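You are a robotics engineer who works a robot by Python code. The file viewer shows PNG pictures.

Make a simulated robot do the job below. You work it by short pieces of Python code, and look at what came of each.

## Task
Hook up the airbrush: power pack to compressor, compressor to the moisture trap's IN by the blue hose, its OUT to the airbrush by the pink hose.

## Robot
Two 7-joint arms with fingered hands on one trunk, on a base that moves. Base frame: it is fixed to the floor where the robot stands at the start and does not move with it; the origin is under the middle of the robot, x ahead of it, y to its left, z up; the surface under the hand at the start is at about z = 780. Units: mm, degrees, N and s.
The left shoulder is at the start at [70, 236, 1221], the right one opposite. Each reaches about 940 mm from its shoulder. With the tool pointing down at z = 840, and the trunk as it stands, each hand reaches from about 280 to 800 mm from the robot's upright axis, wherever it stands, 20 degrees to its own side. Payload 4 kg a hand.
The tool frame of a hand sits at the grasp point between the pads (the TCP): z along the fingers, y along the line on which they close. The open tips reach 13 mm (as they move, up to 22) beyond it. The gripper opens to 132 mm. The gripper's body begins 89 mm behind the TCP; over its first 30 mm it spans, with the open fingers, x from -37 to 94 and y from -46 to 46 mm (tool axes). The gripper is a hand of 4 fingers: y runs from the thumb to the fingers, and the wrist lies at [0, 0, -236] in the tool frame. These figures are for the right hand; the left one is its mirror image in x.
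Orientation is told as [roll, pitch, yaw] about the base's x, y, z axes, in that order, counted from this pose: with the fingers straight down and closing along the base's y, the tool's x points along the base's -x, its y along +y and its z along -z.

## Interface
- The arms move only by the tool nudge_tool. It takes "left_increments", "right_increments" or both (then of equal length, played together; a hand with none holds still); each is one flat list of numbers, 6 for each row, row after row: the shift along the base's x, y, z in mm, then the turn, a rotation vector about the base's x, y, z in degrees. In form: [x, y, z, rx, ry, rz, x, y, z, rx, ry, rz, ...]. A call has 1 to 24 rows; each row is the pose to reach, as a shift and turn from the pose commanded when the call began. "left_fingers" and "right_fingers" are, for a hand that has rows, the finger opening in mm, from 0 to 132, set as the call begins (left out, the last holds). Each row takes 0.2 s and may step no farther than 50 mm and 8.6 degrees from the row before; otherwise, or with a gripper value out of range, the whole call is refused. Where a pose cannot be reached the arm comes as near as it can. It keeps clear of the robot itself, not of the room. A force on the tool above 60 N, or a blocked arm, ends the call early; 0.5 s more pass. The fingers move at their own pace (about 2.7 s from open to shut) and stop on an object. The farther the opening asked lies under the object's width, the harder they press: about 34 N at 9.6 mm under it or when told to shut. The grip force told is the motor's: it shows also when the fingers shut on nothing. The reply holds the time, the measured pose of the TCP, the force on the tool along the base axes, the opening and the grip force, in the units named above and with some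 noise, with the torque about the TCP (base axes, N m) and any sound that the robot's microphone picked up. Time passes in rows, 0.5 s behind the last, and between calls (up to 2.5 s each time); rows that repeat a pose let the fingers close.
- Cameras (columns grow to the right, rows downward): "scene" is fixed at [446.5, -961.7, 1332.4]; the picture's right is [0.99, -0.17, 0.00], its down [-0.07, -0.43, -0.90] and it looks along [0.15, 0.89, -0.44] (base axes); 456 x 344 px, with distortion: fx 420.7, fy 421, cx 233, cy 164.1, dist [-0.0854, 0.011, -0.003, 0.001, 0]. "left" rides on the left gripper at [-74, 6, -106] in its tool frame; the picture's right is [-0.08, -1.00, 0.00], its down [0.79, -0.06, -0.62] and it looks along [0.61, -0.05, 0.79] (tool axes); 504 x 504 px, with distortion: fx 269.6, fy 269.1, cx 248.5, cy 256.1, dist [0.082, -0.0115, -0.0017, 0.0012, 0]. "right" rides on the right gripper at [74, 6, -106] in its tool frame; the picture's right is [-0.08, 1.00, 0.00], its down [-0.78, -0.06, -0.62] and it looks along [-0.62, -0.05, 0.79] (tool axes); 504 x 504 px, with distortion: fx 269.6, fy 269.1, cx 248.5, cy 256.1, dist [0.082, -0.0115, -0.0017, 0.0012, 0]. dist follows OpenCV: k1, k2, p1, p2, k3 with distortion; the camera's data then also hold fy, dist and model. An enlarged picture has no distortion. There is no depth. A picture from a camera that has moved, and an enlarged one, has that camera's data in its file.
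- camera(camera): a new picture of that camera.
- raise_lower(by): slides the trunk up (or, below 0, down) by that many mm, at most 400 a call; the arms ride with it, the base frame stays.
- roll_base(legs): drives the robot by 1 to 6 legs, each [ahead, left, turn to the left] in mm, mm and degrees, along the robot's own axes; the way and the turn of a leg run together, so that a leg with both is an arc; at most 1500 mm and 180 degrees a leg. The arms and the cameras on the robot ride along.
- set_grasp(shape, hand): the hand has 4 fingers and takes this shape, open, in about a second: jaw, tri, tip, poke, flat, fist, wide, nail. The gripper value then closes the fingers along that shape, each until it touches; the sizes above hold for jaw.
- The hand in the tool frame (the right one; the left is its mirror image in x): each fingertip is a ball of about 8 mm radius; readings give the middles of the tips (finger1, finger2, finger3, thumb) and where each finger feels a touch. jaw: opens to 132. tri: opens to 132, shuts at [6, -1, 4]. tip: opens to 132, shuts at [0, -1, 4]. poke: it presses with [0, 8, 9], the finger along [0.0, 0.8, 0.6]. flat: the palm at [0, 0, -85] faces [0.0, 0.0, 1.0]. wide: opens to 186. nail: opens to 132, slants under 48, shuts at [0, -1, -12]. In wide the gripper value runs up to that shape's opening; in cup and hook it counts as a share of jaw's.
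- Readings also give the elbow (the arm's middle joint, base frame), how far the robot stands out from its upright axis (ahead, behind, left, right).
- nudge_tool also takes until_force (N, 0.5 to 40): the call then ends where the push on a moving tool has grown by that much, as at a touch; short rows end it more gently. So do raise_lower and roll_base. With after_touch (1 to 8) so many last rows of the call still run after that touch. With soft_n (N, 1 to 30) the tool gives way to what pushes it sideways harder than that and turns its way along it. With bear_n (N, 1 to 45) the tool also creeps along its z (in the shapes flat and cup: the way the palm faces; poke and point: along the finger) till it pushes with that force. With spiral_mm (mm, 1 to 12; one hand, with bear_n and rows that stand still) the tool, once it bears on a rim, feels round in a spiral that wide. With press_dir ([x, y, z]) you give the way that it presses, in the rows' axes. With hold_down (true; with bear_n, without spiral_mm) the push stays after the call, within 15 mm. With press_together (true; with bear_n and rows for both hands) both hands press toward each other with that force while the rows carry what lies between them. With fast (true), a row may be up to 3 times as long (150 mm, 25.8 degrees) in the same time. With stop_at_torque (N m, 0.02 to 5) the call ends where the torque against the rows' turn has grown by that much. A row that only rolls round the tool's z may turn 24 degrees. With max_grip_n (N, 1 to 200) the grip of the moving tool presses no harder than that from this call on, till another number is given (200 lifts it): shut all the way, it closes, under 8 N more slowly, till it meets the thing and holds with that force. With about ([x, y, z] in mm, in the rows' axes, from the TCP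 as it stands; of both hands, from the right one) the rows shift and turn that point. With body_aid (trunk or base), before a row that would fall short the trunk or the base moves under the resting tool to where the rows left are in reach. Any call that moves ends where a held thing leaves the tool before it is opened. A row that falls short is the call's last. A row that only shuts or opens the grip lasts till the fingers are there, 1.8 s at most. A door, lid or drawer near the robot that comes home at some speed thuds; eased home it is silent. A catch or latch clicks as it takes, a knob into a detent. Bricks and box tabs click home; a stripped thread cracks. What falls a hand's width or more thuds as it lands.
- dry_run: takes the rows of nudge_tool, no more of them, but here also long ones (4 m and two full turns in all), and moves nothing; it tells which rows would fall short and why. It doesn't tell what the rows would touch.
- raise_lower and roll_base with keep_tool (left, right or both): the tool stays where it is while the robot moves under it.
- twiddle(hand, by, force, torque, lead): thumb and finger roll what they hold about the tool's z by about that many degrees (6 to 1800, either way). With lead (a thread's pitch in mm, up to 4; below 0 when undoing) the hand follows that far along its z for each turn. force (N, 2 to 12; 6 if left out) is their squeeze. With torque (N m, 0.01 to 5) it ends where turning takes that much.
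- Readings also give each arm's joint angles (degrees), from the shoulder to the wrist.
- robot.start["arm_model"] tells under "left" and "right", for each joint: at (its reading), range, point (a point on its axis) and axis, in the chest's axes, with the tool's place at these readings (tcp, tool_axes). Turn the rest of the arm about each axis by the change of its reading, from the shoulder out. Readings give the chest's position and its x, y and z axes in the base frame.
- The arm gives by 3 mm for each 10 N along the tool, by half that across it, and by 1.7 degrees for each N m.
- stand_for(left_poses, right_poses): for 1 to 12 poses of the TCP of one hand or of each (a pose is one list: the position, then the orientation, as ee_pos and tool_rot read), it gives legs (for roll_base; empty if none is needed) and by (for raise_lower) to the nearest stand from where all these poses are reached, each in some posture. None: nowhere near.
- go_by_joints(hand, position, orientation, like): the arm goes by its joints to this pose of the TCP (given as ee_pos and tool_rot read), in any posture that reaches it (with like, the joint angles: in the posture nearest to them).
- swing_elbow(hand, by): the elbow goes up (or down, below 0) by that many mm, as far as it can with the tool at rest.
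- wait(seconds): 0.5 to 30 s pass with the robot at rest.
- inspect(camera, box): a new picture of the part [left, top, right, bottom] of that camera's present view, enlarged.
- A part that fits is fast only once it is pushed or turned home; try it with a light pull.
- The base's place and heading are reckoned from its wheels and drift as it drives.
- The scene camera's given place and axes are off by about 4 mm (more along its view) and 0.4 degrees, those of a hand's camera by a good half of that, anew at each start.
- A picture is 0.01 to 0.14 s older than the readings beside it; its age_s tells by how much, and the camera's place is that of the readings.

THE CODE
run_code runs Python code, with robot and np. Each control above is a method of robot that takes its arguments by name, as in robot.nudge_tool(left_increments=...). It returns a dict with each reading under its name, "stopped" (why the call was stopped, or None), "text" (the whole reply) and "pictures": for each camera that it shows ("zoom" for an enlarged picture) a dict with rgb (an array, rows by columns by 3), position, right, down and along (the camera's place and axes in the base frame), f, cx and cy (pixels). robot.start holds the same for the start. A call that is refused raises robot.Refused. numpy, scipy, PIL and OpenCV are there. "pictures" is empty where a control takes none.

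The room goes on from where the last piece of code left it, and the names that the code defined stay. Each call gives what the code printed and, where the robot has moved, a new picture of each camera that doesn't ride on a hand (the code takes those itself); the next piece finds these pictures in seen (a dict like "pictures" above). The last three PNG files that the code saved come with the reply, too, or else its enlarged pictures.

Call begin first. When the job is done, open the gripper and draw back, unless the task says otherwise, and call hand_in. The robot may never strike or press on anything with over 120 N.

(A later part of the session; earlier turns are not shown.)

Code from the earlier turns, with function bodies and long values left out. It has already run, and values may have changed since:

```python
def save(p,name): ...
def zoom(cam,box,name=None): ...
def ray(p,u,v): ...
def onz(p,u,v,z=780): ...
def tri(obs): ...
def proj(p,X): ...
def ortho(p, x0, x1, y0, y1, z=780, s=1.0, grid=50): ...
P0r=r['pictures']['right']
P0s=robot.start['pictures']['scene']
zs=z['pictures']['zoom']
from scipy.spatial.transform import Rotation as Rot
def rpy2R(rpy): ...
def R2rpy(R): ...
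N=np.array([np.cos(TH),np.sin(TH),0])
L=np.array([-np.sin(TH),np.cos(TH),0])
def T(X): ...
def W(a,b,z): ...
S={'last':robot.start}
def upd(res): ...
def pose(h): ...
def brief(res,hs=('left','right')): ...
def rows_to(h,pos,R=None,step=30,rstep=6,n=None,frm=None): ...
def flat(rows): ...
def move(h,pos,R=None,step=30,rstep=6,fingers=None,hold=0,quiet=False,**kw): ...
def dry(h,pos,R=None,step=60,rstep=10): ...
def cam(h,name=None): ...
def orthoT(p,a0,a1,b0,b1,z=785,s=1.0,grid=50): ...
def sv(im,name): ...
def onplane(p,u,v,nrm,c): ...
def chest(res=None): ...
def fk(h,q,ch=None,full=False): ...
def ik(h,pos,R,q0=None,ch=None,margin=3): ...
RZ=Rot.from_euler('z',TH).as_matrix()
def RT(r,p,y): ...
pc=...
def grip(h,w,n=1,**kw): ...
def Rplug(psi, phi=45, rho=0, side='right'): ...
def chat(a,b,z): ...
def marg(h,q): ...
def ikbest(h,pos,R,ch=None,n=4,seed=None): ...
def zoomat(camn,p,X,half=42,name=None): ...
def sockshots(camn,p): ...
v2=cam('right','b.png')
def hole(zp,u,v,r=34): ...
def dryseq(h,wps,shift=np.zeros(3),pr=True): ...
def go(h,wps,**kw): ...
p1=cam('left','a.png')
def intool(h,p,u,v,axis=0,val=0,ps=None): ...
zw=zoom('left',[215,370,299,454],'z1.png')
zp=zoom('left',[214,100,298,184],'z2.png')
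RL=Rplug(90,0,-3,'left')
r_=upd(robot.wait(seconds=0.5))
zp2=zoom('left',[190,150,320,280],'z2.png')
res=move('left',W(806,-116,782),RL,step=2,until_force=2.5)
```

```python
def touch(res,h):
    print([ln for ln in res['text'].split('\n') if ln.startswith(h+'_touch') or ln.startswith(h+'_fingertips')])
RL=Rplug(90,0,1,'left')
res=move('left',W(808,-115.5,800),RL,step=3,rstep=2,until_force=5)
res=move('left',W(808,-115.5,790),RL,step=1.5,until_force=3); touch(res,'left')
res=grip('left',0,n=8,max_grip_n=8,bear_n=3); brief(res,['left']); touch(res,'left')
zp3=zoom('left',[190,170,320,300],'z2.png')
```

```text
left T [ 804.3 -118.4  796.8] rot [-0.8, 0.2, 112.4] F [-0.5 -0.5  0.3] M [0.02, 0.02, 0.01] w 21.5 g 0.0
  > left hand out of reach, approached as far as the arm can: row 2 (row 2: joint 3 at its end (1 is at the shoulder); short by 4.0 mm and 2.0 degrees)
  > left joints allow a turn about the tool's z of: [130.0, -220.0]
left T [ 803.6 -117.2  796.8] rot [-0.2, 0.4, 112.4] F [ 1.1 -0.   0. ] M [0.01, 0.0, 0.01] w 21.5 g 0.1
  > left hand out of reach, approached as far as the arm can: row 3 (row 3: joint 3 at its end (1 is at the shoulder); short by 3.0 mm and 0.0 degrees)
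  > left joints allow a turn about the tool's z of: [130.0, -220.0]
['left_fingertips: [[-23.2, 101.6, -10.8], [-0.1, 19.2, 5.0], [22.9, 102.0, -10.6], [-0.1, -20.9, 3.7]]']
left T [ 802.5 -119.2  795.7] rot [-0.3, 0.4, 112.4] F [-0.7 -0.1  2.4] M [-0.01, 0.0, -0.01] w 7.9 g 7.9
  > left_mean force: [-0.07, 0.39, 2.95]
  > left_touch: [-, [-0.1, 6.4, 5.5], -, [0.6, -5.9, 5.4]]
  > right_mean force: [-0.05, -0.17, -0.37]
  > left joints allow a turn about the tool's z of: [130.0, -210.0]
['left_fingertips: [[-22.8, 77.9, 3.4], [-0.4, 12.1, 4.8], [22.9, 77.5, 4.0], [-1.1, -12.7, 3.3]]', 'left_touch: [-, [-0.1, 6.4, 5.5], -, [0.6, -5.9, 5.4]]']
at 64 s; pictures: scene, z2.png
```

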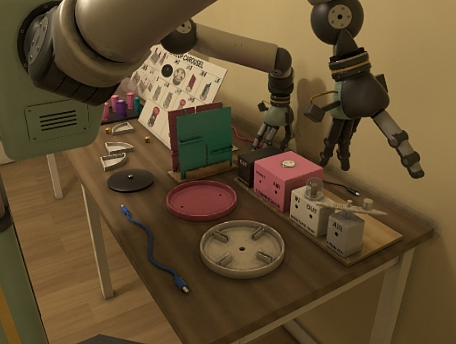

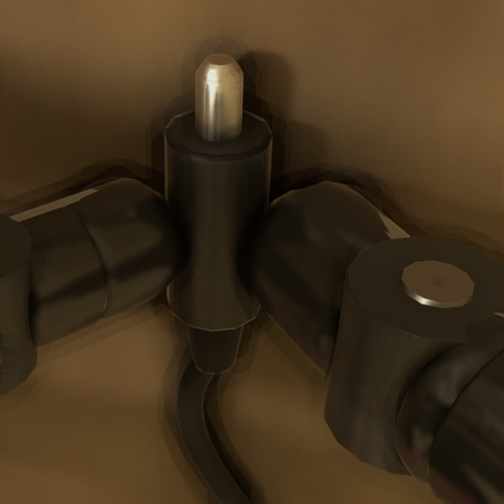

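```python
p,R=pose('left')
res=move('left',p+W(-5,0,32),R,step=8,max_grip_n=16,fingers=0,hold=2); touch(res,'left')
zp3=zoom('left',[190,170,320,300],'z2.png')
zoom('scene',[200,60,320,180],'z.png');
```

```text
STOPPED: stopped in row 4 (left hand): the held thing left the tool; the commanded pose is now the measured one
left T [ 799.8 -117.4  808.9] rot [-0.2, 0.4, 112.4] F [-0.7 -0.1 -0.7] M [0.01, -0.03, 0.0] w 0.1 g 10.7
  > left joints allow a turn about the tool's z of: [130.0, -220.0]
  > stopped in row 4 (left hand): the held thing left the tool; the commanded pose is now the measured one
['left_fingertips: [[-23.3, 101.8, -10.2], [0.0, 5.9, 6.8], [23.5, 101.2, -11.6], [0.4, -7.2, 4.5]]']
at 65 s; pictures: scene, z2.png, z.png
```

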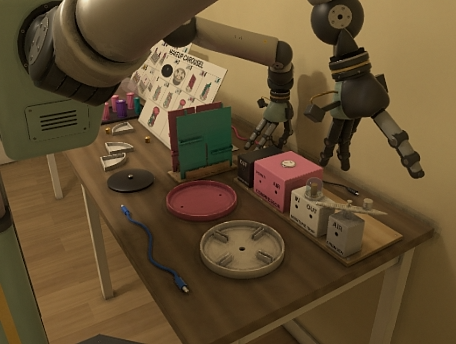

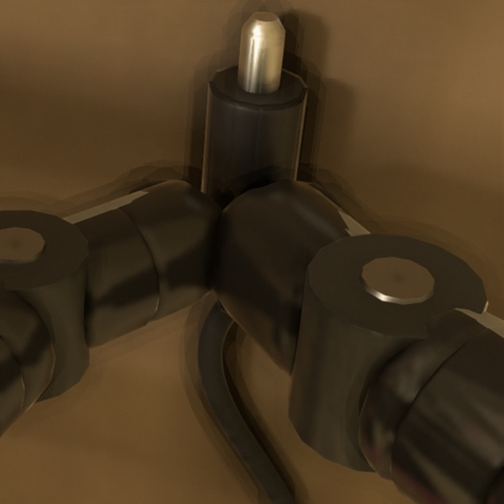

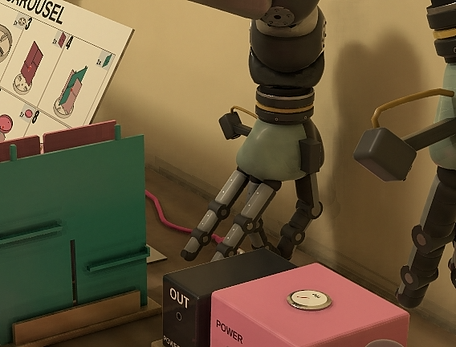

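```python
grip('left',23)
res=upd(robot.raise_lower(by=-40,keep_tool='left')); brief(res)
p,R=pose('left')
zp3=zoom('left',[190,150,320,280],'z2.png')
print(res['left_joint angles'],res['chest position'])
RL=Rplug(90,0,0,'left')
dryseq('left',[(W(806,-117,800),RL),(W(806,-117,793),RL),(W(780,-117,793),RL),(W(780,-117,775),RL)])
```

```text
left T [ 800.4 -119.   809.2] rot [-0.3, 0.4, 112.4] F [-0.3  0.7 -0.8] M [0.0, 0.01, -0.01] w 23.1 g 0.1
right T [ 551.1 -680.2 1001.5] rot [-20.0, -9.9, 22.6] F [ 0.3 -0.4 -0.3] M [-0.02, -0.01, -0.01] w 131.6 g 0.0
[93.2, -5.0, -137.6, 30.5, -63.1, 41.8, -45.6] [179.7, -186.8, 1181.8]
every row is in reach
at 68 s; pictures: scene, z2.png
```

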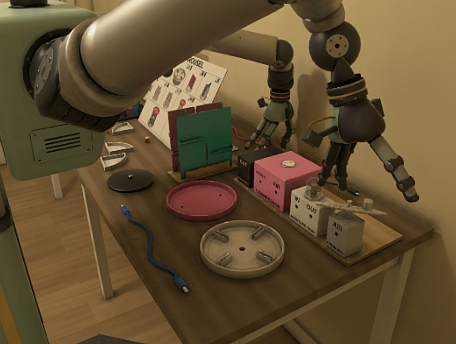

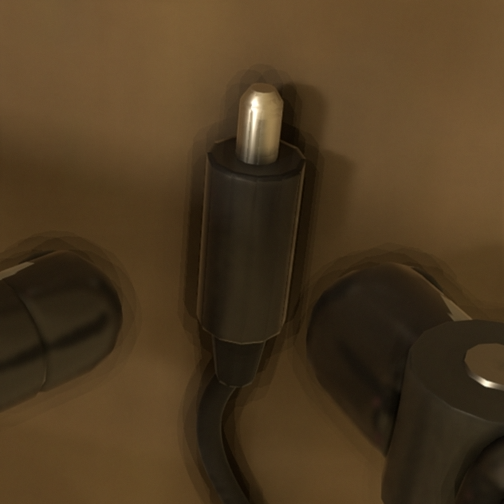

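```python
X,e=tri([(P0s,226,68),(pc,232,261)]); print('card top corner',T(X),e)
print([T(x) for x in fk('left',S['last']['left_joint angles'],full=True)[2]])
print([T(onz(zp3,u,v,786.5)) for u,v in [(262,90),(258,158),(244,320)]])
res=move('left',W(805,-118,800),RL,step=5,until_force=5)
res=move('left',W(805,-118,796.5),RL,step=2,until_force=3); touch(res,'left')
res=grip('left',10.5,n=4,max_grip_n=4); brief(res,['left']); touch(res,'left')
res=move('left',W(782,-118,796.5),RL,step=4,until_force=6); touch(res,'left')
zp3=zoom('left',[190,170,320,300],'z2.png')
```

```text
card top corner [ 679.5  -22.1 1048.5] [4.17, 4.17]
[array([ 160.1,  -79.3, 1182.3]), array([ 159.8,   -6. , 1182.5]), array([ 263.4,  -14.6, 1188.1]), array([ 505. ,  -55.7, 1178.2]), array([ 759.4, -154.2, 1106.8]), array([ 796.4, -117.2, 1048.3]), array([ 796.8, -117.5,  993.3])]
[array([803.7, -93.3, 786.5]), array([ 804. , -102.5,  786.5]), array([ 804.4, -128.1,  786.5])]
left T [ 804.  -117.4  801. ] rot [0.4, 0.1, 112.3] F [ 0.1  0.3 -0.8] M [0.03, 0.0, 0.02] w 23.1 g 0.1
  > left joints allow a turn about the tool's z of: [130.0, -220.0]
left T [ 806.1 -118.   794.7] rot [-0.2, -0.1, 112.4] F [-0.1 -0.1  0.2] M [0.0, 0.03, 0.02] w 23.1 g 0.1
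  > left joints allow a turn about the tool's z of: [130.0, -220.0]
['left_fingertips: [[-23.0, 101.4, -10.0], [-0.3, 19.9, 4.7], [23.1, 100.9, -9.9], [0.1, -21.2, 4.0]]']
left T [ 806.5 -117.7  794.8] rot [-0.2, -0.1, 112.4] F [ 0.2  0.  -0.6] M [-0.01, 0.0, 0.01] w 11.0 g 2.9
  > left_mean force: [0.14, -0.02, -0.06]
  > left_touch: [-, [0.6, 6.9, 4.7], -, [0.7, -6.6, 6.4]]
  > right_mean force: [-0.09, 0.1, 0.1]
  > left joints allow a turn about the tool's z of: [130.0, -220.0]
['left_fingertips: [[-23.9, 90.1, -1.7], [0.2, 13.0, 5.3], [22.9, 89.4, -2.3], [-0.5, -13.9, 3.2]]', 'left_touch: [-, [0.6, 6.9, 4.7], -, [0.7, -6.6, 6.4]]']
left T [ 781.9 -116.7  796.4] rot [-0.3, -0.2, 112.8] F [ 1.  -0.5  0.1] M [-0.03, -0.01, 0.0] w 10.5 g 2.3
  > left_touch: [-, [0.0, 6.1, 6.2], -, [-0.8, -5.7, 7.1]]
  > left joints allow a turn about the tool's z of: [140.0, -240.0]
['left_fingertips: [[-23.3, 93.1, -5.0], [0.2, 13.0, 5.3], [23.4, 92.9, -4.2], [-0.9, -14.0, 3.9]]', 'left_touch: [-, [0.0, 6.1, 6.2], -, [-0.8, -5.7, 7.1]]']
at 73 s; pictures: scene, z2.png
```

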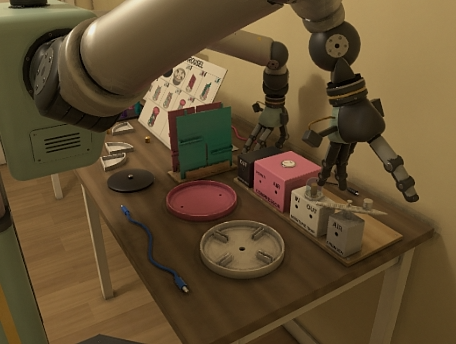

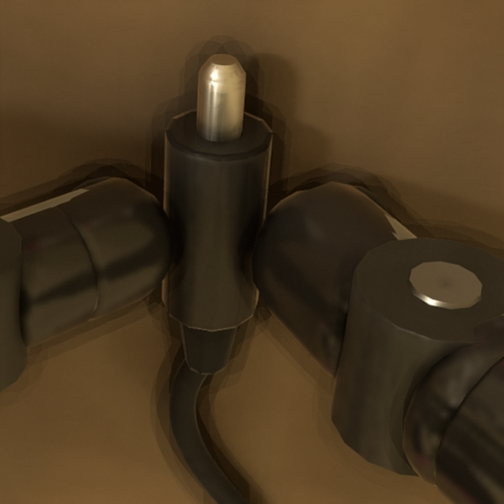

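```python
grip('left',24,max_grip_n=200)
move('left',W(770,-117,830),RL,step=10,until_force=6)
res=upd(robot.set_grasp(shape='nail',hand='left')); touch(res,'left')
res=grip('left',23); touch(res,'left')
res=move('left',W(781,-117,800),RL,step=10,until_force=4,hold=2)
zp3=zoom('left',[180,170,320,310],'z2.png'); p3=cam('left','a.png')
```

```text
left T [ 770.1 -118.1  830.7] rot [0.1, 0.3, 112.4] F [-0.   0.2  0.3] M [-0.02, 0.02, -0.04] w 24.1 g 0.1
  > left joints allow a turn about the tool's z of: [140.0, -230.0]
['left_fingertips: [[-22.0, 100.8, -10.6], [-0.6, 72.3, 4.8], [22.7, 101.2, -11.0], [0.6, -72.3, 4.9]]']
['left_fingertips: [[-22.6, 99.9, -9.9], [-0.3, 18.0, -10.9], [23.3, 100.0, -9.7], [0.1, -22.6, -12.2]]']
left T [ 781.7 -116.8  800. ] rot [0.2, 0.2, 112.4] F [ 0.2 -1.4 -0.3] M [0.01, 0.01, 0.0] w 23.2 g 0.1
  > left_mean force: [-0.11, -0.03, -0.13]
  > right_mean force: [-0.08, -0.11, -0.15]
  > left joints allow a turn about the tool's z of: [140.0, -240.0]
at 83 s; pictures: scene, z2.png, a.png
```

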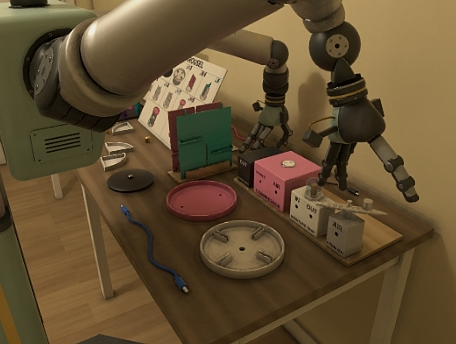

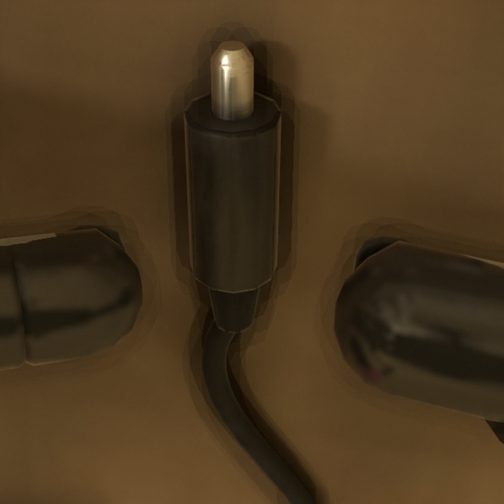

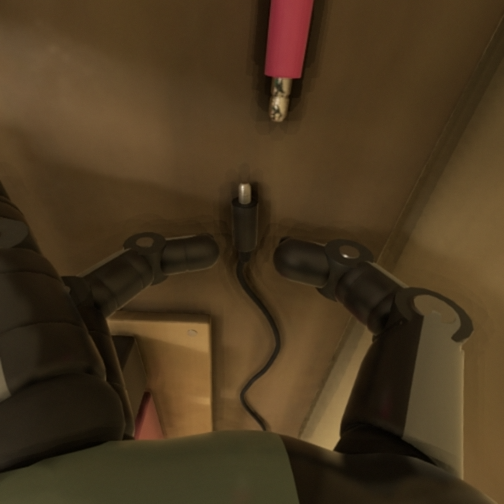

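```python
print([T(onz(zp3,u,v,786.5)) for u,v in [(232,48),(233,114),(233,270)]])
RL=Rplug(90,0,3,'left')
res=move('left',W(780,-116,786),RL,step=5,until_force=4)
res=move('left',W(780,-116,772),RL,step=2,until_force=3); touch(res,'left')
res=grip('left',0,n=8,max_grip_n=5,bear_n=3); brief(res,['left']); touch(res,'left')
zp3=zoom('left',[180,190,320,330],'z1.png')
```

```text
[array([778.7, -95.4, 786.5]), array([ 779.4, -104.7,  786.5]), array([ 781.1, -130.6,  786.5])]
left T [ 779.1 -117.   787.2] rot [2.6, -0.2, 112.7] F [-0.1 -0.3 -0.4] M [-0.03, 0.03, 0.03] w 23.2 g 0.1
  > left joints allow a turn about the tool's z of: [140.0, -230.0]
STOPPED: stopped in row 7 (left hand): the force on the tool changed by as much as was asked; the commanded pose now lies on the row's line, as far along as the tool got
left T [ 779.  -116.9  777.9] rot [3.1, 0.2, 112.3] F [ 0.6 -0.5  0.6] M [-0.02, -0.01, 0.0] w 22.9 g 0.1
  > left_touch: [-, -, -, [0.6, -22.0, -3.2]]
  > left joints allow a turn about the tool's z of: [140.0, -230.0]
  > stopped in row 7 (left hand): the force on the tool changed by as much as was asked; the commanded pose now lies on the row's line, as far along as the tool got
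['left_fingertips: [[-22.6, 99.9, -9.9], [-0.3, 18.0, -10.9], [23.4, 103.0, -12.0], [-0.2, -20.8, -11.7]]', 'left_touch: [-, -, -, [0.6, -22.0, -3.2]]']
left T [ 776.9 -115.2  778.6] rot [3.7, 0.0, 112.4] F [-1.5 -0.1  3.4] M [-0.13, 0.31, 0.0] w 8.7 g 4.9
  > left_mean force: [-0.61, -0.66, 3.93]
  > left_touch: [[-23.3, 88.3, 4.8], [0.5, 4.8, -11.2], [23.0, 88.3, 4.5], [-0.5, -8.3, -12.1]]
  > right_mean force: [0.0, 0.16, 0.07]
  > left joints allow a turn about the tool's z of: [140.0, -230.0]
['left_fingertips: [[-23.3, 88.2, -0.2], [0.3, 11.5, -11.0], [24.0, 88.4, -1.8], [-0.1, -16.6, -12.8]]', 'left_touch: [[-23.3, 88.3, 4.8], [0.5, 4.8, -11.2], [23.0, 88.3, 4.5], [-0.5, -8.3, -12.1]]']
at 90 s; pictures: scene, z1.png
```

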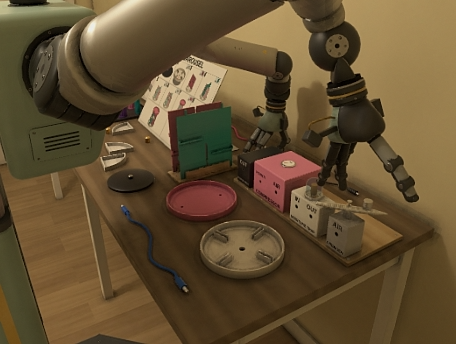

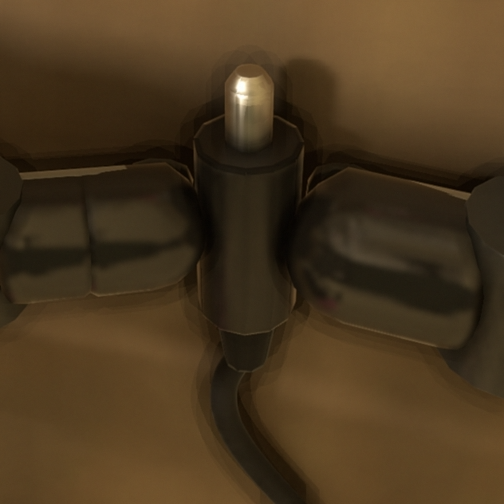

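```python
p,R=pose('left')
res=move('left',p+W(0,0,25),R,step=8,hold=3); touch(res,'left')
for g in (8,12):
    res=grip('left',0,n=4,max_grip_n=g); print(g,res['stopped'],res['left_gripper_width'],res['left_grip_force']); touch(res,'left')
    if res['stopped']: break
zp3=zoom('left',[180,190,320,330],'z1.png')
```

```text
left T [ 778.1 -114.3  804.2] rot [3.0, 0.0, 112.4] F [-0.1  0.3  0. ] M [0.01, -0.01, 0.03] w 8.7 g 5.0
  > left_mean force: [0.05, 0.14, -0.24]
  > left_touch: [-, [-0.2, 4.5, -10.9], -, [-0.2, -8.3, -11.8]]
  > right_mean force: [-0.27, 0.1, 0.1]
  > left joints allow a turn about the tool's z of: [140.0, -230.0]
['left_fingertips: [[-22.6, 83.1, 0.8], [0.3, 11.5, -11.0], [22.6, 84.2, 1.7], [-0.1, -16.6, -12.8]]', 'left_touch: [-, [-0.2, 4.5, -10.9], -, [-0.2, -8.3, -11.8]]']
8 None 7.6 8.2
['left_fingertips: [[-22.8, 78.4, 3.4], [-0.6, 9.6, -10.9], [23.4, 77.7, 3.2], [-0.1, -15.2, -11.5]]', 'left_touch: [-, [-0.4, 4.8, -11.5], -, [-0.6, -7.6, -11.8]]']
12 None 7.5 12.7
['left_fingertips: [[-23.3, 78.5, 3.6], [-0.6, 9.6, -10.9], [23.4, 77.7, 3.2], [0.1, -15.1, -13.5]]', 'left_touch: [-, [0.8, 5.2, -10.4], -, [0.1, -7.6, -11.7]]']
at 93 s; pictures: scene, z1.png
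```

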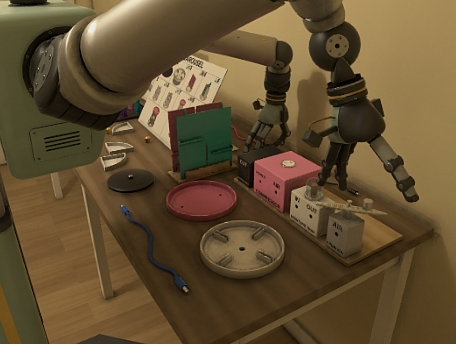

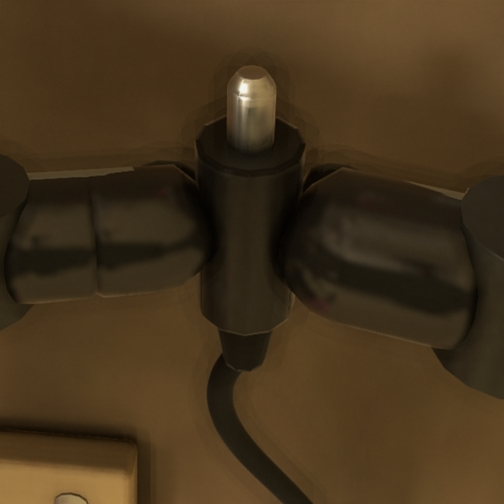

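```python
RL=Rplug(90,0,0,'left')
go('left',[(W(778,-130,900),RL),(W(778,-200,980),RL)],step=15)
res=upd(robot.raise_lower(by=100)); brief(res); touch(res,'left')
cam('left','a.png'); zoom('scene',[180,20,380,220],'z.png');
```

```text
left T [ 778.7 -200.3  980.8] rot [0.0, -0.3, 112.5] F [-0.7  0.4  0.2] M [0.03, 0.01, 0.01] w 7.5 g 12.2
  > left_touch: [-, [0.2, 4.4, -11.6], -, [-0.1, -7.6, -11.6]]
  > left joints allow a turn about the tool's z of: [140.0, -220.0]
left T [ 780.2 -201.2 1078.9] rot [0.1, -0.3, 112.6] F [ 0.1 -0.3  0.8] M [0.0, 0.0, -0.01] w 7.6 g 11.5
right T [ 551.1 -679.5 1099.2] rot [-20.0, -9.8, 22.6] F [-0.9  0.   0.4] M [0.0, -0.01, 0.02] w 131.6 g 0.0
  > left_touch: [-, [-0.6, 5.5, -10.9], -, [-0.6, -8.3, -11.5]]
['left_fingertips: [[-23.3, 78.5, 3.6], [-0.6, 9.6, -10.9], [23.4, 77.7, 3.2], [0.1, -15.1, -13.5]]', 'left_touch: [-, [-0.6, 5.5, -10.9], -, [-0.6, -8.3, -11.5]]']
at 100 s; pictures: scene, a.png, z.png
```

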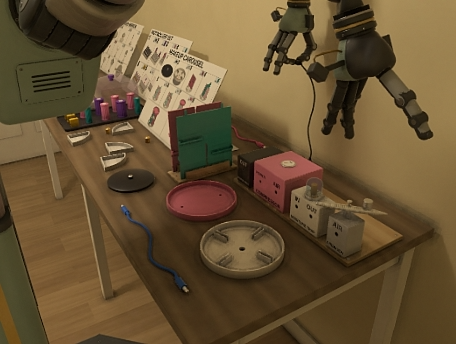

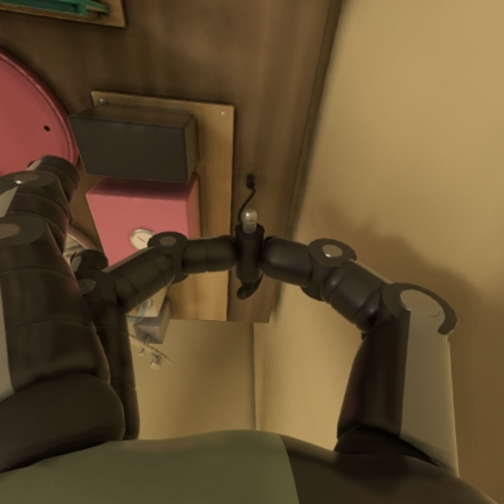

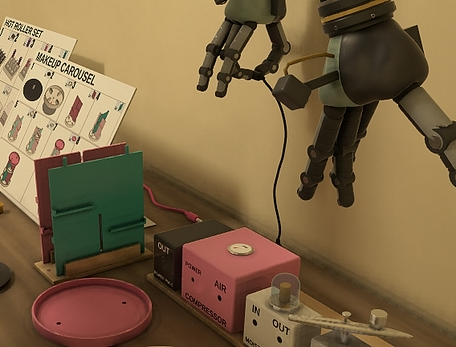

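```python
zp4=zoom('left',[180,190,320,330],'z1.png')
res=upd(robot.raise_lower(by=160)); brief(res); touch(res,'left')
zp5=zoom('left',[180,190,320,330],'z2.png')
zoom('scene',[220,0,380,160],'z.png');
print(res['trunk travel left (down, up)'])
```

```text
left T [ 779.8 -200.8 1239.4] rot [0.1, -0.4, 112.4] F [-0.2  0.4  0.6] M [0.01, 0.0, 0.03] w 7.6 g 11.9
right T [ 552.1 -681.  1259.8] rot [-20.0, -9.8, 22.6] F [0.3 0.3 0.3] M [-0.02, 0.0, 0.0] w 131.6 g 0.1
  > left_touch: [-, [-0.6, 5.5, -10.4], -, [-0.1, -8.0, -11.6]]
['left_fingertips: [[-23.3, 78.5, 3.6], [-0.6, 9.6, -10.9], [23.4, 77.7, 3.2], [0.1, -15.1, -13.5]]', 'left_touch: [-, [-0.6, 5.5, -10.4], -, [-0.1, -8.0, -11.6]]']
[-925.0, 15.0]
at 104 s; pictures: scene, z1.png, z2.png, z.png
```

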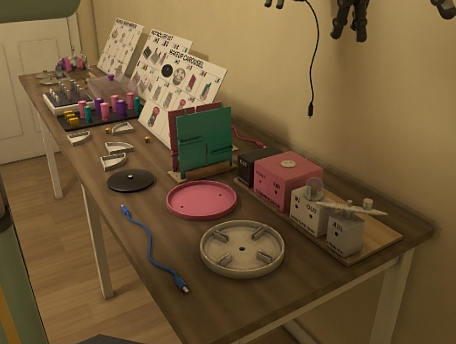

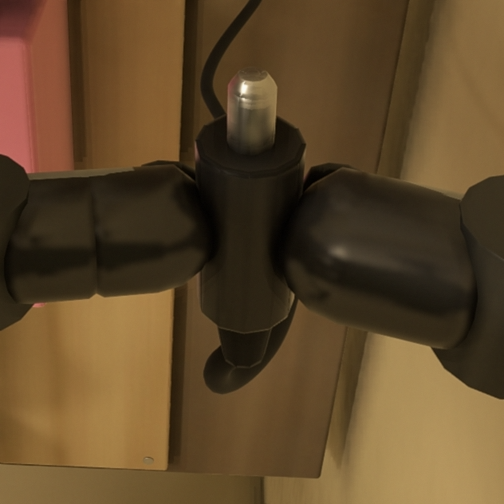

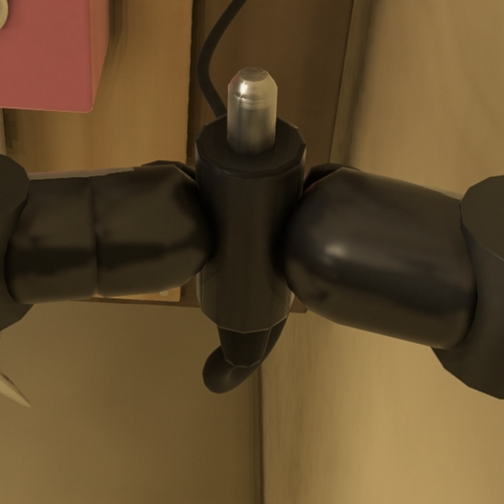

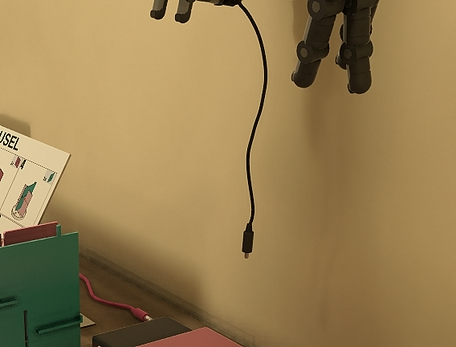

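```python
def Rpitch(psi,pitch,phi=60,rho=0,side='right'):
    # plug heading psi, pitched down by 'pitch' (90 = hanging)
    Rb=RZ.T@Rplug(0,phi,rho,side)
    return RZ@Rot.from_euler('z',psi,degrees=True).as_matrix()@Rot.from_euler('y',pitch,degrees=True).as_matrix()@Rb
print(np.round(RZ.T@Rpitch(-90,90),2))
print(T(S['last']['chest position']))
seqR=[(W(600,-500,1200),Rpitch(-90,60)),(W(600,-330,1000),Rpitch(-90,90)),(W(600,-400,1100),Rpitch(-90,55)),(W(600,-400,1200),Rpitch(-90,20)),(W(600,-400,1200),Rpitch(-45,10)),(W(640,-400,1200),Rpitch(0,0))]
def shifted(seq,d): return [(p+d,R) for p,R in seq]
cur=T(S['last']['chest position'])
for a in (-60,-140):
  for zz in (1440,1340):
    sh=W(a+5-cur[0],0,zz-cur[2])
    print('--',a,zz)
    sR=[(W(430,-560,1150),Rpitch(-135,50)),(W(430,-450,1080),Rpitch(-90,60)),(W(430,-330,960),Rpitch(-90,90)),(W(430,-380,1060),Rpitch(-90,55)),(W(450,-400,1150),Rpitch(-70,30)),(W(480,-400,1200),Rpitch(-35,10)),(W(500,-350,1200),Rpitch(0,0)),(W(500,-420,1000),Rpitch(0,0)),(W(520,-420,870),Rpitch(0,0)),(W(575,-316,833),Rpitch(0,0))]
    dryseq('right',sR,sh)
    sL=[(W(450,-250,1240),Rplug(45,10,0,'left')),(W(430,-280,1260),Rplug(0,40,0,'left')),(W(430,-250,1100),Rplug(45,0,0,'left')),(W(430,-250,950),Rplug(90,0,0,'left')),(W(460,-350,900),Rpitch(90,90,side='left')),(W(480,-260,930),Rpitch(60,45,side='left')),(W(520,-250,900),Rpitch(0,0,60,15,side='left')),(W(575,-240,833),Rpitch(0,0,60,15,side='left'))]
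    dryseq('left',sL,sh)
```

```text
[[ 0.   -1.   -0.  ]
 [-0.87 -0.    0.5 ]
 [-0.5   0.   -0.87]]
[  96.2 -242.7 1443.7]
-- -60 1440
right hand would fall short: row 8, 9, 10 (row 8: joint 3 at its end (1 is at the shoulder); short by 57.0 mm and 0.0 degrees; another posture of the arm reaches the last pose; with body_aid the robot looks for a place from which the rows are in reach)
every row is in reach
-- -60 1340
right hand would fall short: row 9 (row 9: joint 3 at its end (1 is at the shoulder); short by 130.0 mm and 0.0 degrees; another posture of the arm reaches the last pose; with body_aid the robot looks for a place from which the rows are in reach)
every row is in reach
-- -140 1440
every row is in reach
left hand would fall short: row 6, 7 (row 6: joint 2, 3 at its end (1 is at the shoulder); short by 6.0 mm and 4.0 degrees; the last pose is in reach with the trunk moved by -100.0 mm; with body_aid the robot looks for a place from which the rows are in reach)
-- -140 1340
right hand would fall short: row 5, 6, 7 (row 5: the arm would meet the other arm; short by 44.0 mm and 16.0 degrees; another posture of the arm reaches the last pose; with body_aid the robot looks for a place from which the rows are in reach)
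every row is in reach
at 104 s; pictures: scene
```

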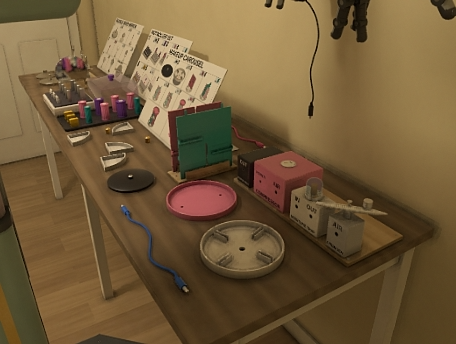

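```python
res=upd(robot.roll_base(legs=[[-230,-40,0]])); brief(res); print(res['robot x, y, heading'],T(res['chest position']))
res=upd(robot.wait(seconds=3)); touch(res,'left')
cam('right','b.png');cam('left','a.png');
```

```text
left T [ 545.4 -238.4 1241. ] rot [-0.1, -0.2, 113.0] F [0.  0.1 1.2] M [0.0, 0.01, 0.0] w 7.6 g 11.8
right T [ 321.6 -719.6 1262.2] rot [-20.1, -10.0, 23.0] F [ 0.3 -0.1  0.2] M [0.02, 0.01, -0.01] w 131.6 g 0.1
  > left_touch: [-, [-0.1, 5.1, -11.3], -, [-0.3, -8.2, -11.2]]
[-23.8, -316.5, 23.1] [-138.6 -286.9 1443.7]
['left_fingertips: [[-23.3, 78.5, 3.6], [-0.6, 9.6, -10.9], [23.4, 77.7, 3.2], [0.1, -15.1, -13.5]]', 'left_touch: [-, [-0.7, 5.2, -11.6], -, [0.3, -7.6, -11.2]]']
at 110 s; pictures: scene, b.png, a.png
```

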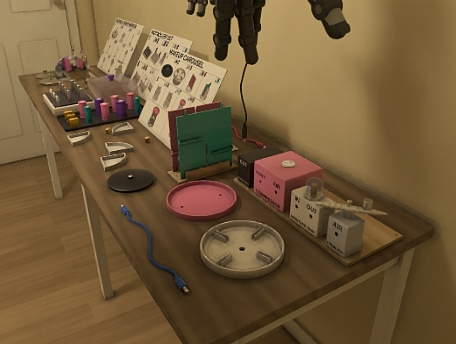

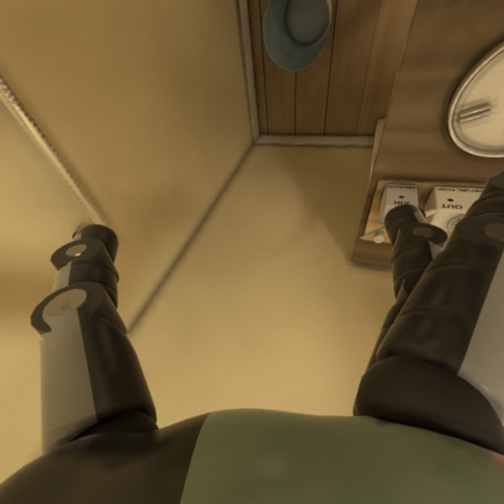

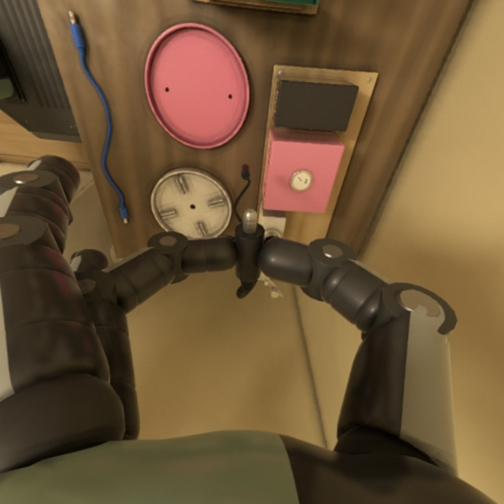

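```python
go('left',[(W(500,-260,1270),Rplug(45,25,0,'left')),(W(460,-300,1290),Rplug(0,50,0,'left'))],step=12,rstep=4)
grip('right',40,max_grip_n=200)
go('right',[(W(400,-620,1150),Rpitch(-135,50)),(W(430,-520,1050),Rpitch(-100,75)),(W(440,-400,990),Rpitch(-90,90))])
res=upd(robot.wait(seconds=3)); touch(res,'left')
q1=cam('right','b.png');cam('left','a.png');
```

```text
left T [ 460.3 -298.5 1291.1] rot [-0.5, -50.2, 22.4] F [-0.5  0.2 -0.7] M [0.01, 0.0, 0.02] w 7.5 g 12.7
  > left_touch: [-, [0.7, 5.4, -11.5], -, [0.2, -8.2, -11.5]]
  > left joints allow a turn about the tool's z of: [90.0, -250.0]
right T [ 440.3 -400.4  988.2] rot [0.2, -29.9, 112.1] F [ 0.2 -0.1  0.3] M [0.02, 0.01, -0.03] w 40.4 g 0.0
  > left_touch: [-, [0.4, 4.5, -11.3], -, [-0.2, -8.0, -10.8]]
  > right joints allow a turn about the tool's z of: [230.0, -150.0]
['left_fingertips: [[-23.3, 78.5, 3.6], [-0.6, 9.6, -10.9], [23.4, 77.7, 3.2], [0.1, -15.1, -13.5]]', 'left_touch: [-, [-0.3, 4.8, -10.9], -, [-0.3, -8.3, -11.2]]']
at 129 s; pictures: scene, b.png, a.png
```

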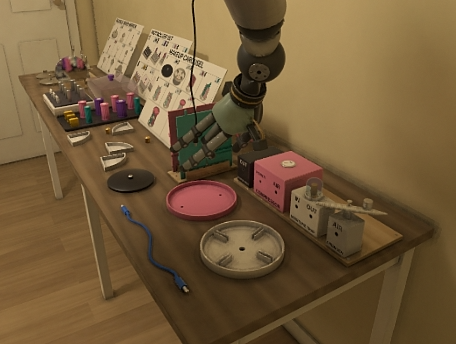

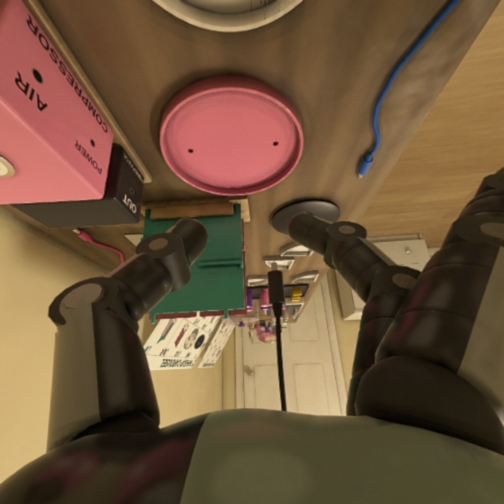

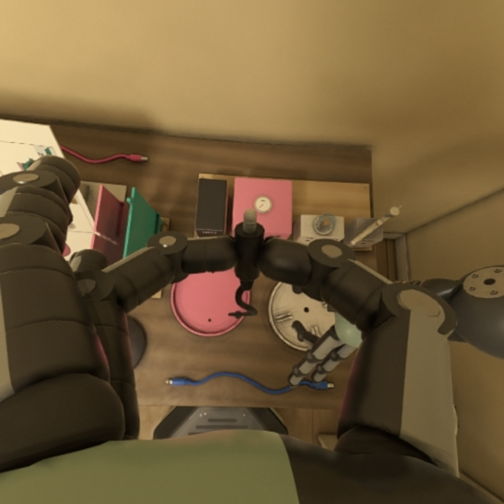

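```python
X0=onplane(q1,276,290,L,-305); print(T(X0))
def settle(t=1.0): return upd(robot.wait(seconds=t))
def shot(h,X,half=42,name=None):
    p=cam(h); zp=zoomat(h,p,X,half,name); zp['pose']=pose(h); return zp
Rh=Rpitch(-90,90)
move('right',W(470,-385,1010),Rh,quiet=True); settle()
s1=shot('right',X0,name='z1.png'); settle(0.6); s1b=shot('right',X0)
move('right',W(390,-385,1010),Rh,quiet=True); settle()
s2=shot('right',X0,name='z2.png')
sv(np.hstack([s1['rgb'],s1b['rgb'],s2['rgb']]),'t.png')
import os; os.remove('z1.png'); os.remove('z2.png')
```

```text
[ 424.6 -305.   988.8]
at 134 s; pictures: scene, t.png
```

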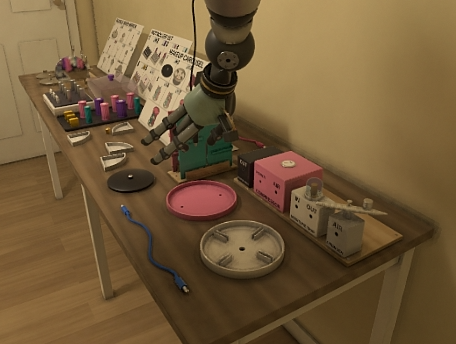

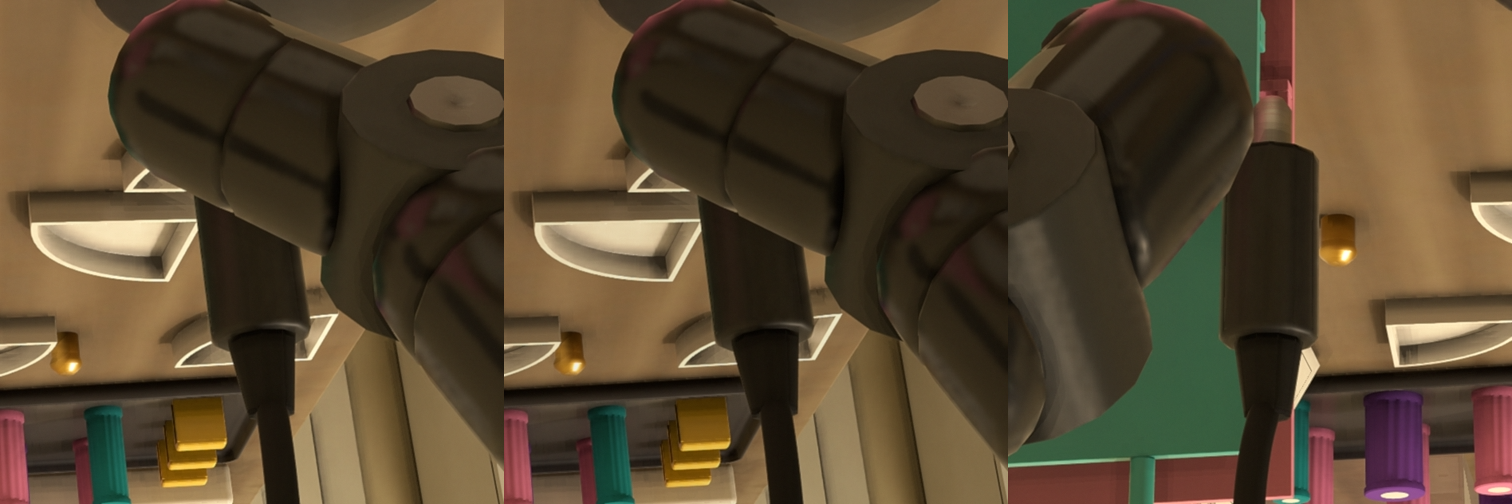

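```python
move('right',W(465,-385,975),Rh,quiet=True); settle()
s3=shot('right',X0,name='z1.png')
Xb,e=tri([(s1,271,410),(s2,259,415)]); print(T(Xb),e)
Xr,e=tri([(s1,260,336),(s2,261,340)]); print(T(Xr),e)
print(proj(s3,[Xb,Xr]))
```

```text
[ 424.2 -299.1 1009. ] [0.39, 0.39]
[ 424.2 -298.5  998.6] [0.32, 0.32]
[[274.11607561 432.52586611]
 [261.93238404 344.43734007]]
at 136 s; pictures: scene, z1.png
```

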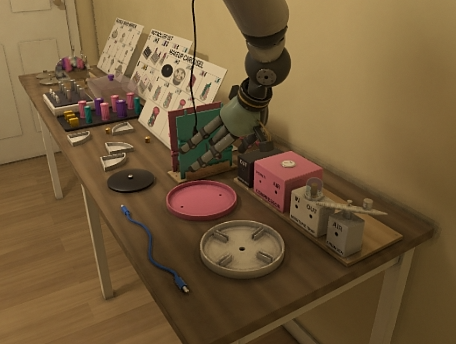

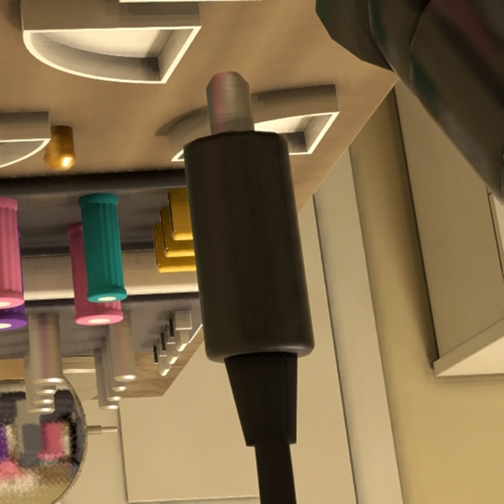

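```python
pts=[]
for a,b in [((266,97),(227,73)),((265,152),(236,141)),((261,340),(261,349)),((259,416),(272,442))]:
    X,e=tri([(s2,*a),(s3,*b)]); pts.append(X); print(T(X),e)
u=pts[0]-pts[3]; u/=np.linalg.norm(u); print('axis',np.round(RZ.T@u,3))
def Rfrom(u,Rnom,phi=60):
    # smallest turn of Rnom that lines its plug axis up with u
    un=Rnom@plugdir(phi,Rnom is not None and S.get('hand','right'))
    ax=np.cross(un,u); s=np.linalg.norm(ax)
    return Rnom if s<1e-9 else Rot.from_rotvec(ax/s*np.arctan2(s,un@u)).as_matrix()@Rnom
def plugdir(phi,h): 
    sx=1 if h=='right' else -1
    return np.array([sx*np.cos(np.radians(phi)),0,np.sin(np.radians(phi))])
def Ralign(Rnom,ut,u):
    un=Rnom@ut; ax=np.cross(un,u); s=np.linalg.norm(ax)
    return Rnom if s<1e-9 else Rot.from_rotvec(ax/s*np.arctan2(s,un@u)).as_matrix()@Rnom
print(np.round(RZ.T@Rh@plugdir(60,'right'),3))
Rg=Ralign(Rh,plugdir(60,'right'),u)
G=pts[1]-u*19
PIN=np.array([0,-0.7,4.2])
Pg=G-Rg@PIN; print(T(Pg))
move('right',Pg+W(0,-40,0),Rg,quiet=True,fingers=30,step=15)
move('right',Pg,Rg,step=8,hold=2); settle(0.5)
move('right',Pg,Rg,step=8,hold=2)
zg=zoom('right',[182,160,322,300],'z1.png'); zg['pose']=pose('right')
zoom('scene',[150,90,260,170],'z.png');
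```

```text
[ 424.  -298.9  963.7] [0.53, 0.53]
[ 424.  -299.6  972.7] [0.75, 0.75]
[ 424.3 -298.2  999. ] [0.13, 0.13]
[ 424.4 -298.7 1009.7] [0.32, 0.32]
axis [-0.008 -0.005 -1.   ]
[-0. -0. -1.]
[ 423.5 -301.6  995.4]
right T [ 424.2 -303.9  994.1] rot [0.5, -29.6, 111.8] F [-0.2 -0.3  0.3] M [0.01, 0.03, -0.01] w 30.1 g 0.0
  > left_mean force: [0.07, 0.07, -0.45]
  > left_touch: [-, [0.3, 5.1, -10.7], -, [-0.4, -8.5, -10.7]]
  > right_mean force: [-0.38, 0.32, -0.03]
  > right joints allow a turn about the tool's z of: [220.0, -160.0]
right T [ 422.7 -301.6  995.8] rot [0.6, -29.7, 112.3] F [-0.1  0.1 -1.1] M [0.03, -0.01, -0.04] w 30.1 g 0.0
  > left_mean force: [0.11, 0.24, -0.32]
  > left_touch: [-, [0.1, 4.7, -10.8], -, [0.3, -8.0, -11.5]]
  > right_mean force: [0.34, -0.27, 0.02]
  > right joints allow a turn about the tool's z of: [230.0, -160.0]
at 141 s; pictures: scene, z1.png, z.png
```

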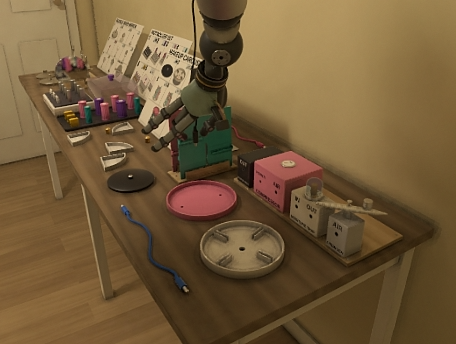

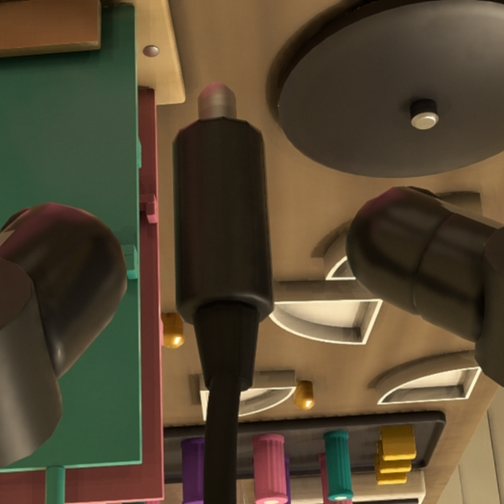

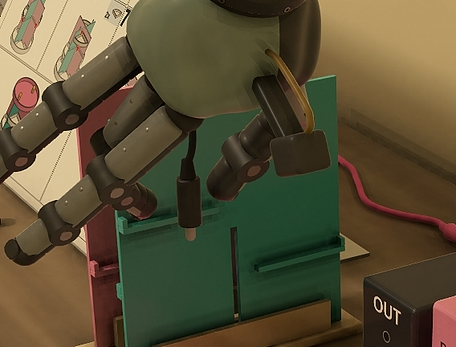

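```python
def tips_world(h,res=None):
    res=res or S['last']; P,R=pose(h); return [P+R@np.array(t) for t in res[h+'_fingertips']]
tw=tips_world('right'); print(S['last']['right_fingertips']); print(proj(zg,[tw[1],tw[3]]))
print('plug',proj(zg,pts))
res=grip('right',0,n=8,max_grip_n=4); brief(res,['right']); touch(res,'right')
for i in range(3):
    touch(settle(0.5),'right')
zg2=zoom('right',[182,160,322,300],'z1.png'); zg2['pose']=pose('right')
```

```text
[[22.9, 98.5, -8.8], [0.1, 23.2, 3.8], [-22.9, 101.5, -11.7], [0.1, -25.3, 4.7]]
[[416.72438108 268.71267536]
 [ 62.56564095 287.25424067]]
plug [[227.8794551  108.59580625]
 [230.10381808 158.02900879]
 [236.82807923 329.06326337]
 [239.31257929 403.15706994]]
STOPPED: stopped in row 8 (right hand): the held thing left the tool; the commanded pose is now the measured one
right T [ 422.7 -301.7  996. ] rot [0.6, -29.7, 112.3] F [ 0.3 -0.   0.7] M [0.02, -0.01, 0.0] w 0.2 g 3.9
  > left_mean force: [-0.16, 0.04, -0.22]
  > left_touch: [-, [0.8, 5.0, -10.9], -, [-0.1, -8.2, -11.1]]
  > right_mean force: [-0.01, 0.05, 0.19]
  > right joints allow a turn about the tool's z of: [230.0, -160.0]
  > stopped in row 8 (right hand): the held thing left the tool; the commanded pose is now the measured one
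['right_fingertips: [[22.7, 102.1, -11.9], [0.1, 6.1, 5.3], [-22.9, 101.5, -11.7], [0.1, -9.0, 3.9]]']
['right_fingertips: [[22.2, 95.3, -6.4], [0.1, 5.3, 4.4], [-23.0, 96.0, -6.4], [0.1, -8.2, 3.8]]']
['right_fingertips: [[23.3, 89.7, -1.4], [0.1, 5.3, 4.4], [-22.7, 90.1, -2.5], [0.1, -8.2, 3.8]]']
['right_fingertips: [[23.6, 85.5, -0.7], [0.1, 5.3, 4.4], [-23.1, 86.9, -1.1], [0.1, -8.2, 3.8]]']
at 146 s; pictures: scene, z1.png
```

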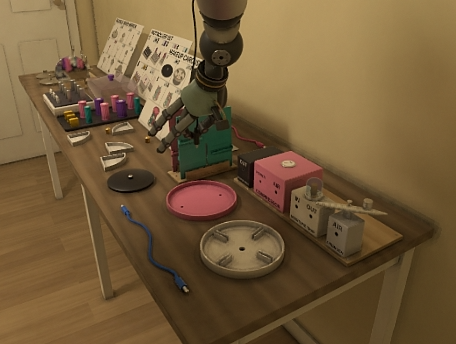

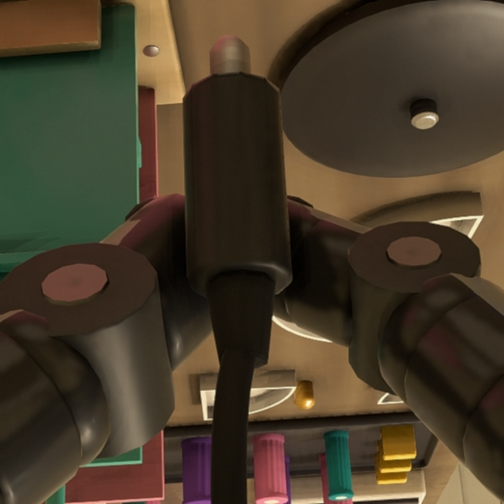

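```python
brief(S['last'],['left'])
grip('right',60,max_grip_n=200)
move('right',W(430,-420,990),Rh,step=12,quiet=True)
grip('right',130)
CAL={'right':[],'left':[]}
FEAT={k:W(595,b,831.5) for k,b in [('POWER',-316.3),('AIR',-380.8),('IN',-457),('OUT',-505.1),('AIRb',-582.5)]}
def calshot(h):
    settle(0.6); p=cam(h); d={'pose':pose(h),'full':p,'z':{}}
    for k,X in FEAT.items():
        u,v=proj(p,X)[0]
        if 45<u<459 and 45<v<400: d['z'][k]=zoomat(h,p,X)
    CAL[h].append(d); print(len(CAL[h]),list(d['z']))
cv=[(W(470,-450,960),Rpitch(-110,70)),(W(500,-460,930),RT(0,-15,20)),(W(490,-450,900),RT(0,-35,0)),(W(490,-500,930),RT(-25,-20,-25))]
print(dryseq('right',cv))
cv2_=[(W(500,-500,950),RT(0,-10,40)),(W(520,-500,960),Rplug(-90,20)),(W(520,-480,950),Rplug(-45,45)),(W(520,-470,900),Rplug(0,60)),(W(500,-470,900),Rplug(0,75))]
print(dryseq('right',cv+cv2_))
```

```text
left T [ 460.7 -298.3 1292.5] rot [-0.3, -50.1, 22.5] F [0.2 0.1 0.2] M [0.01, 0.01, 0.0] w 6.9 g 12.3
  > left_mean force: [0.15, -0.03, -0.4]
  > left_touch: [-, [0.0, 4.1, -10.4], -, [0.0, -9.6, -11.0]]
  > right_mean force: [0.37, 0.21, -0.2]
every row is in reach
True
every row is in reach
True
at 152 s; pictures: scene
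```

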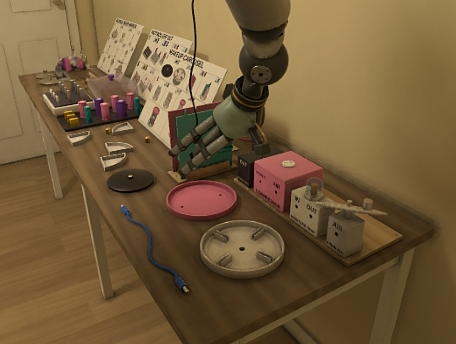

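```python
print('nozzle',T(tri([(v2,213,242),(zs,217,178)])[0]),'rear',T(tri([(v2,137,297),(zs,370,202)])[0]),'dome',T(tri([(v2,276,276),(zs,210,128)])[0]),'cup',T(tri([(v2,152,296),(zs,327,175)])[0]))
print('white rim back',T(tri([(v2,280,125),(P0r,214,233)])[0]))
print('green top front',[T(onplane(P0s,u,v,L,-120)) for u,v in [(175,117),(231,106)]])
print('rack',[T(onplane(q1,u,v,L,-120)) for u,v in [(243,310),(152,315),(243,218)]])
zt=zoom('scene',[160,160,300,290],'z.png')
print('rims', T(onplane(P0s,243,270,N,356)),T(onplane(P0s,201,216,N,385)))
X,e=tri([(pc,292,263),(P0s,231,106)]); print('green top back',T(X),e)
X,e=tri([(pc,292,397),(P0s,175,117)]); print('green top front',T(X),e)
```

```text
nozzle [ 576.3 -534.   888.7] rear [ 666.7 -638.5  886.9] dome [ 612.6 -480.7  906.3] cup [ 639.8 -607.2  905.5]
white rim back [ 522.  -470.3  810.3]
green top front [array([ 461.7, -120. ,  970.3]), array([ 630.5, -120. ,  969.9])]
rack [array([ 467.7, -120. ,  967.8]), array([ 603.3, -120. ,  967.2]), array([ 462.7, -120. ,  812.9])]
rims [ 356.  -597.1  861.3] [ 385.  -393.4  847.9]
green top back [655.3 -95.4 958. ] [8.11, 8.11]
green top front [ 468.3 -115.7  965.4] [4.94, 4.94]
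at 152 s; pictures: z.png
```

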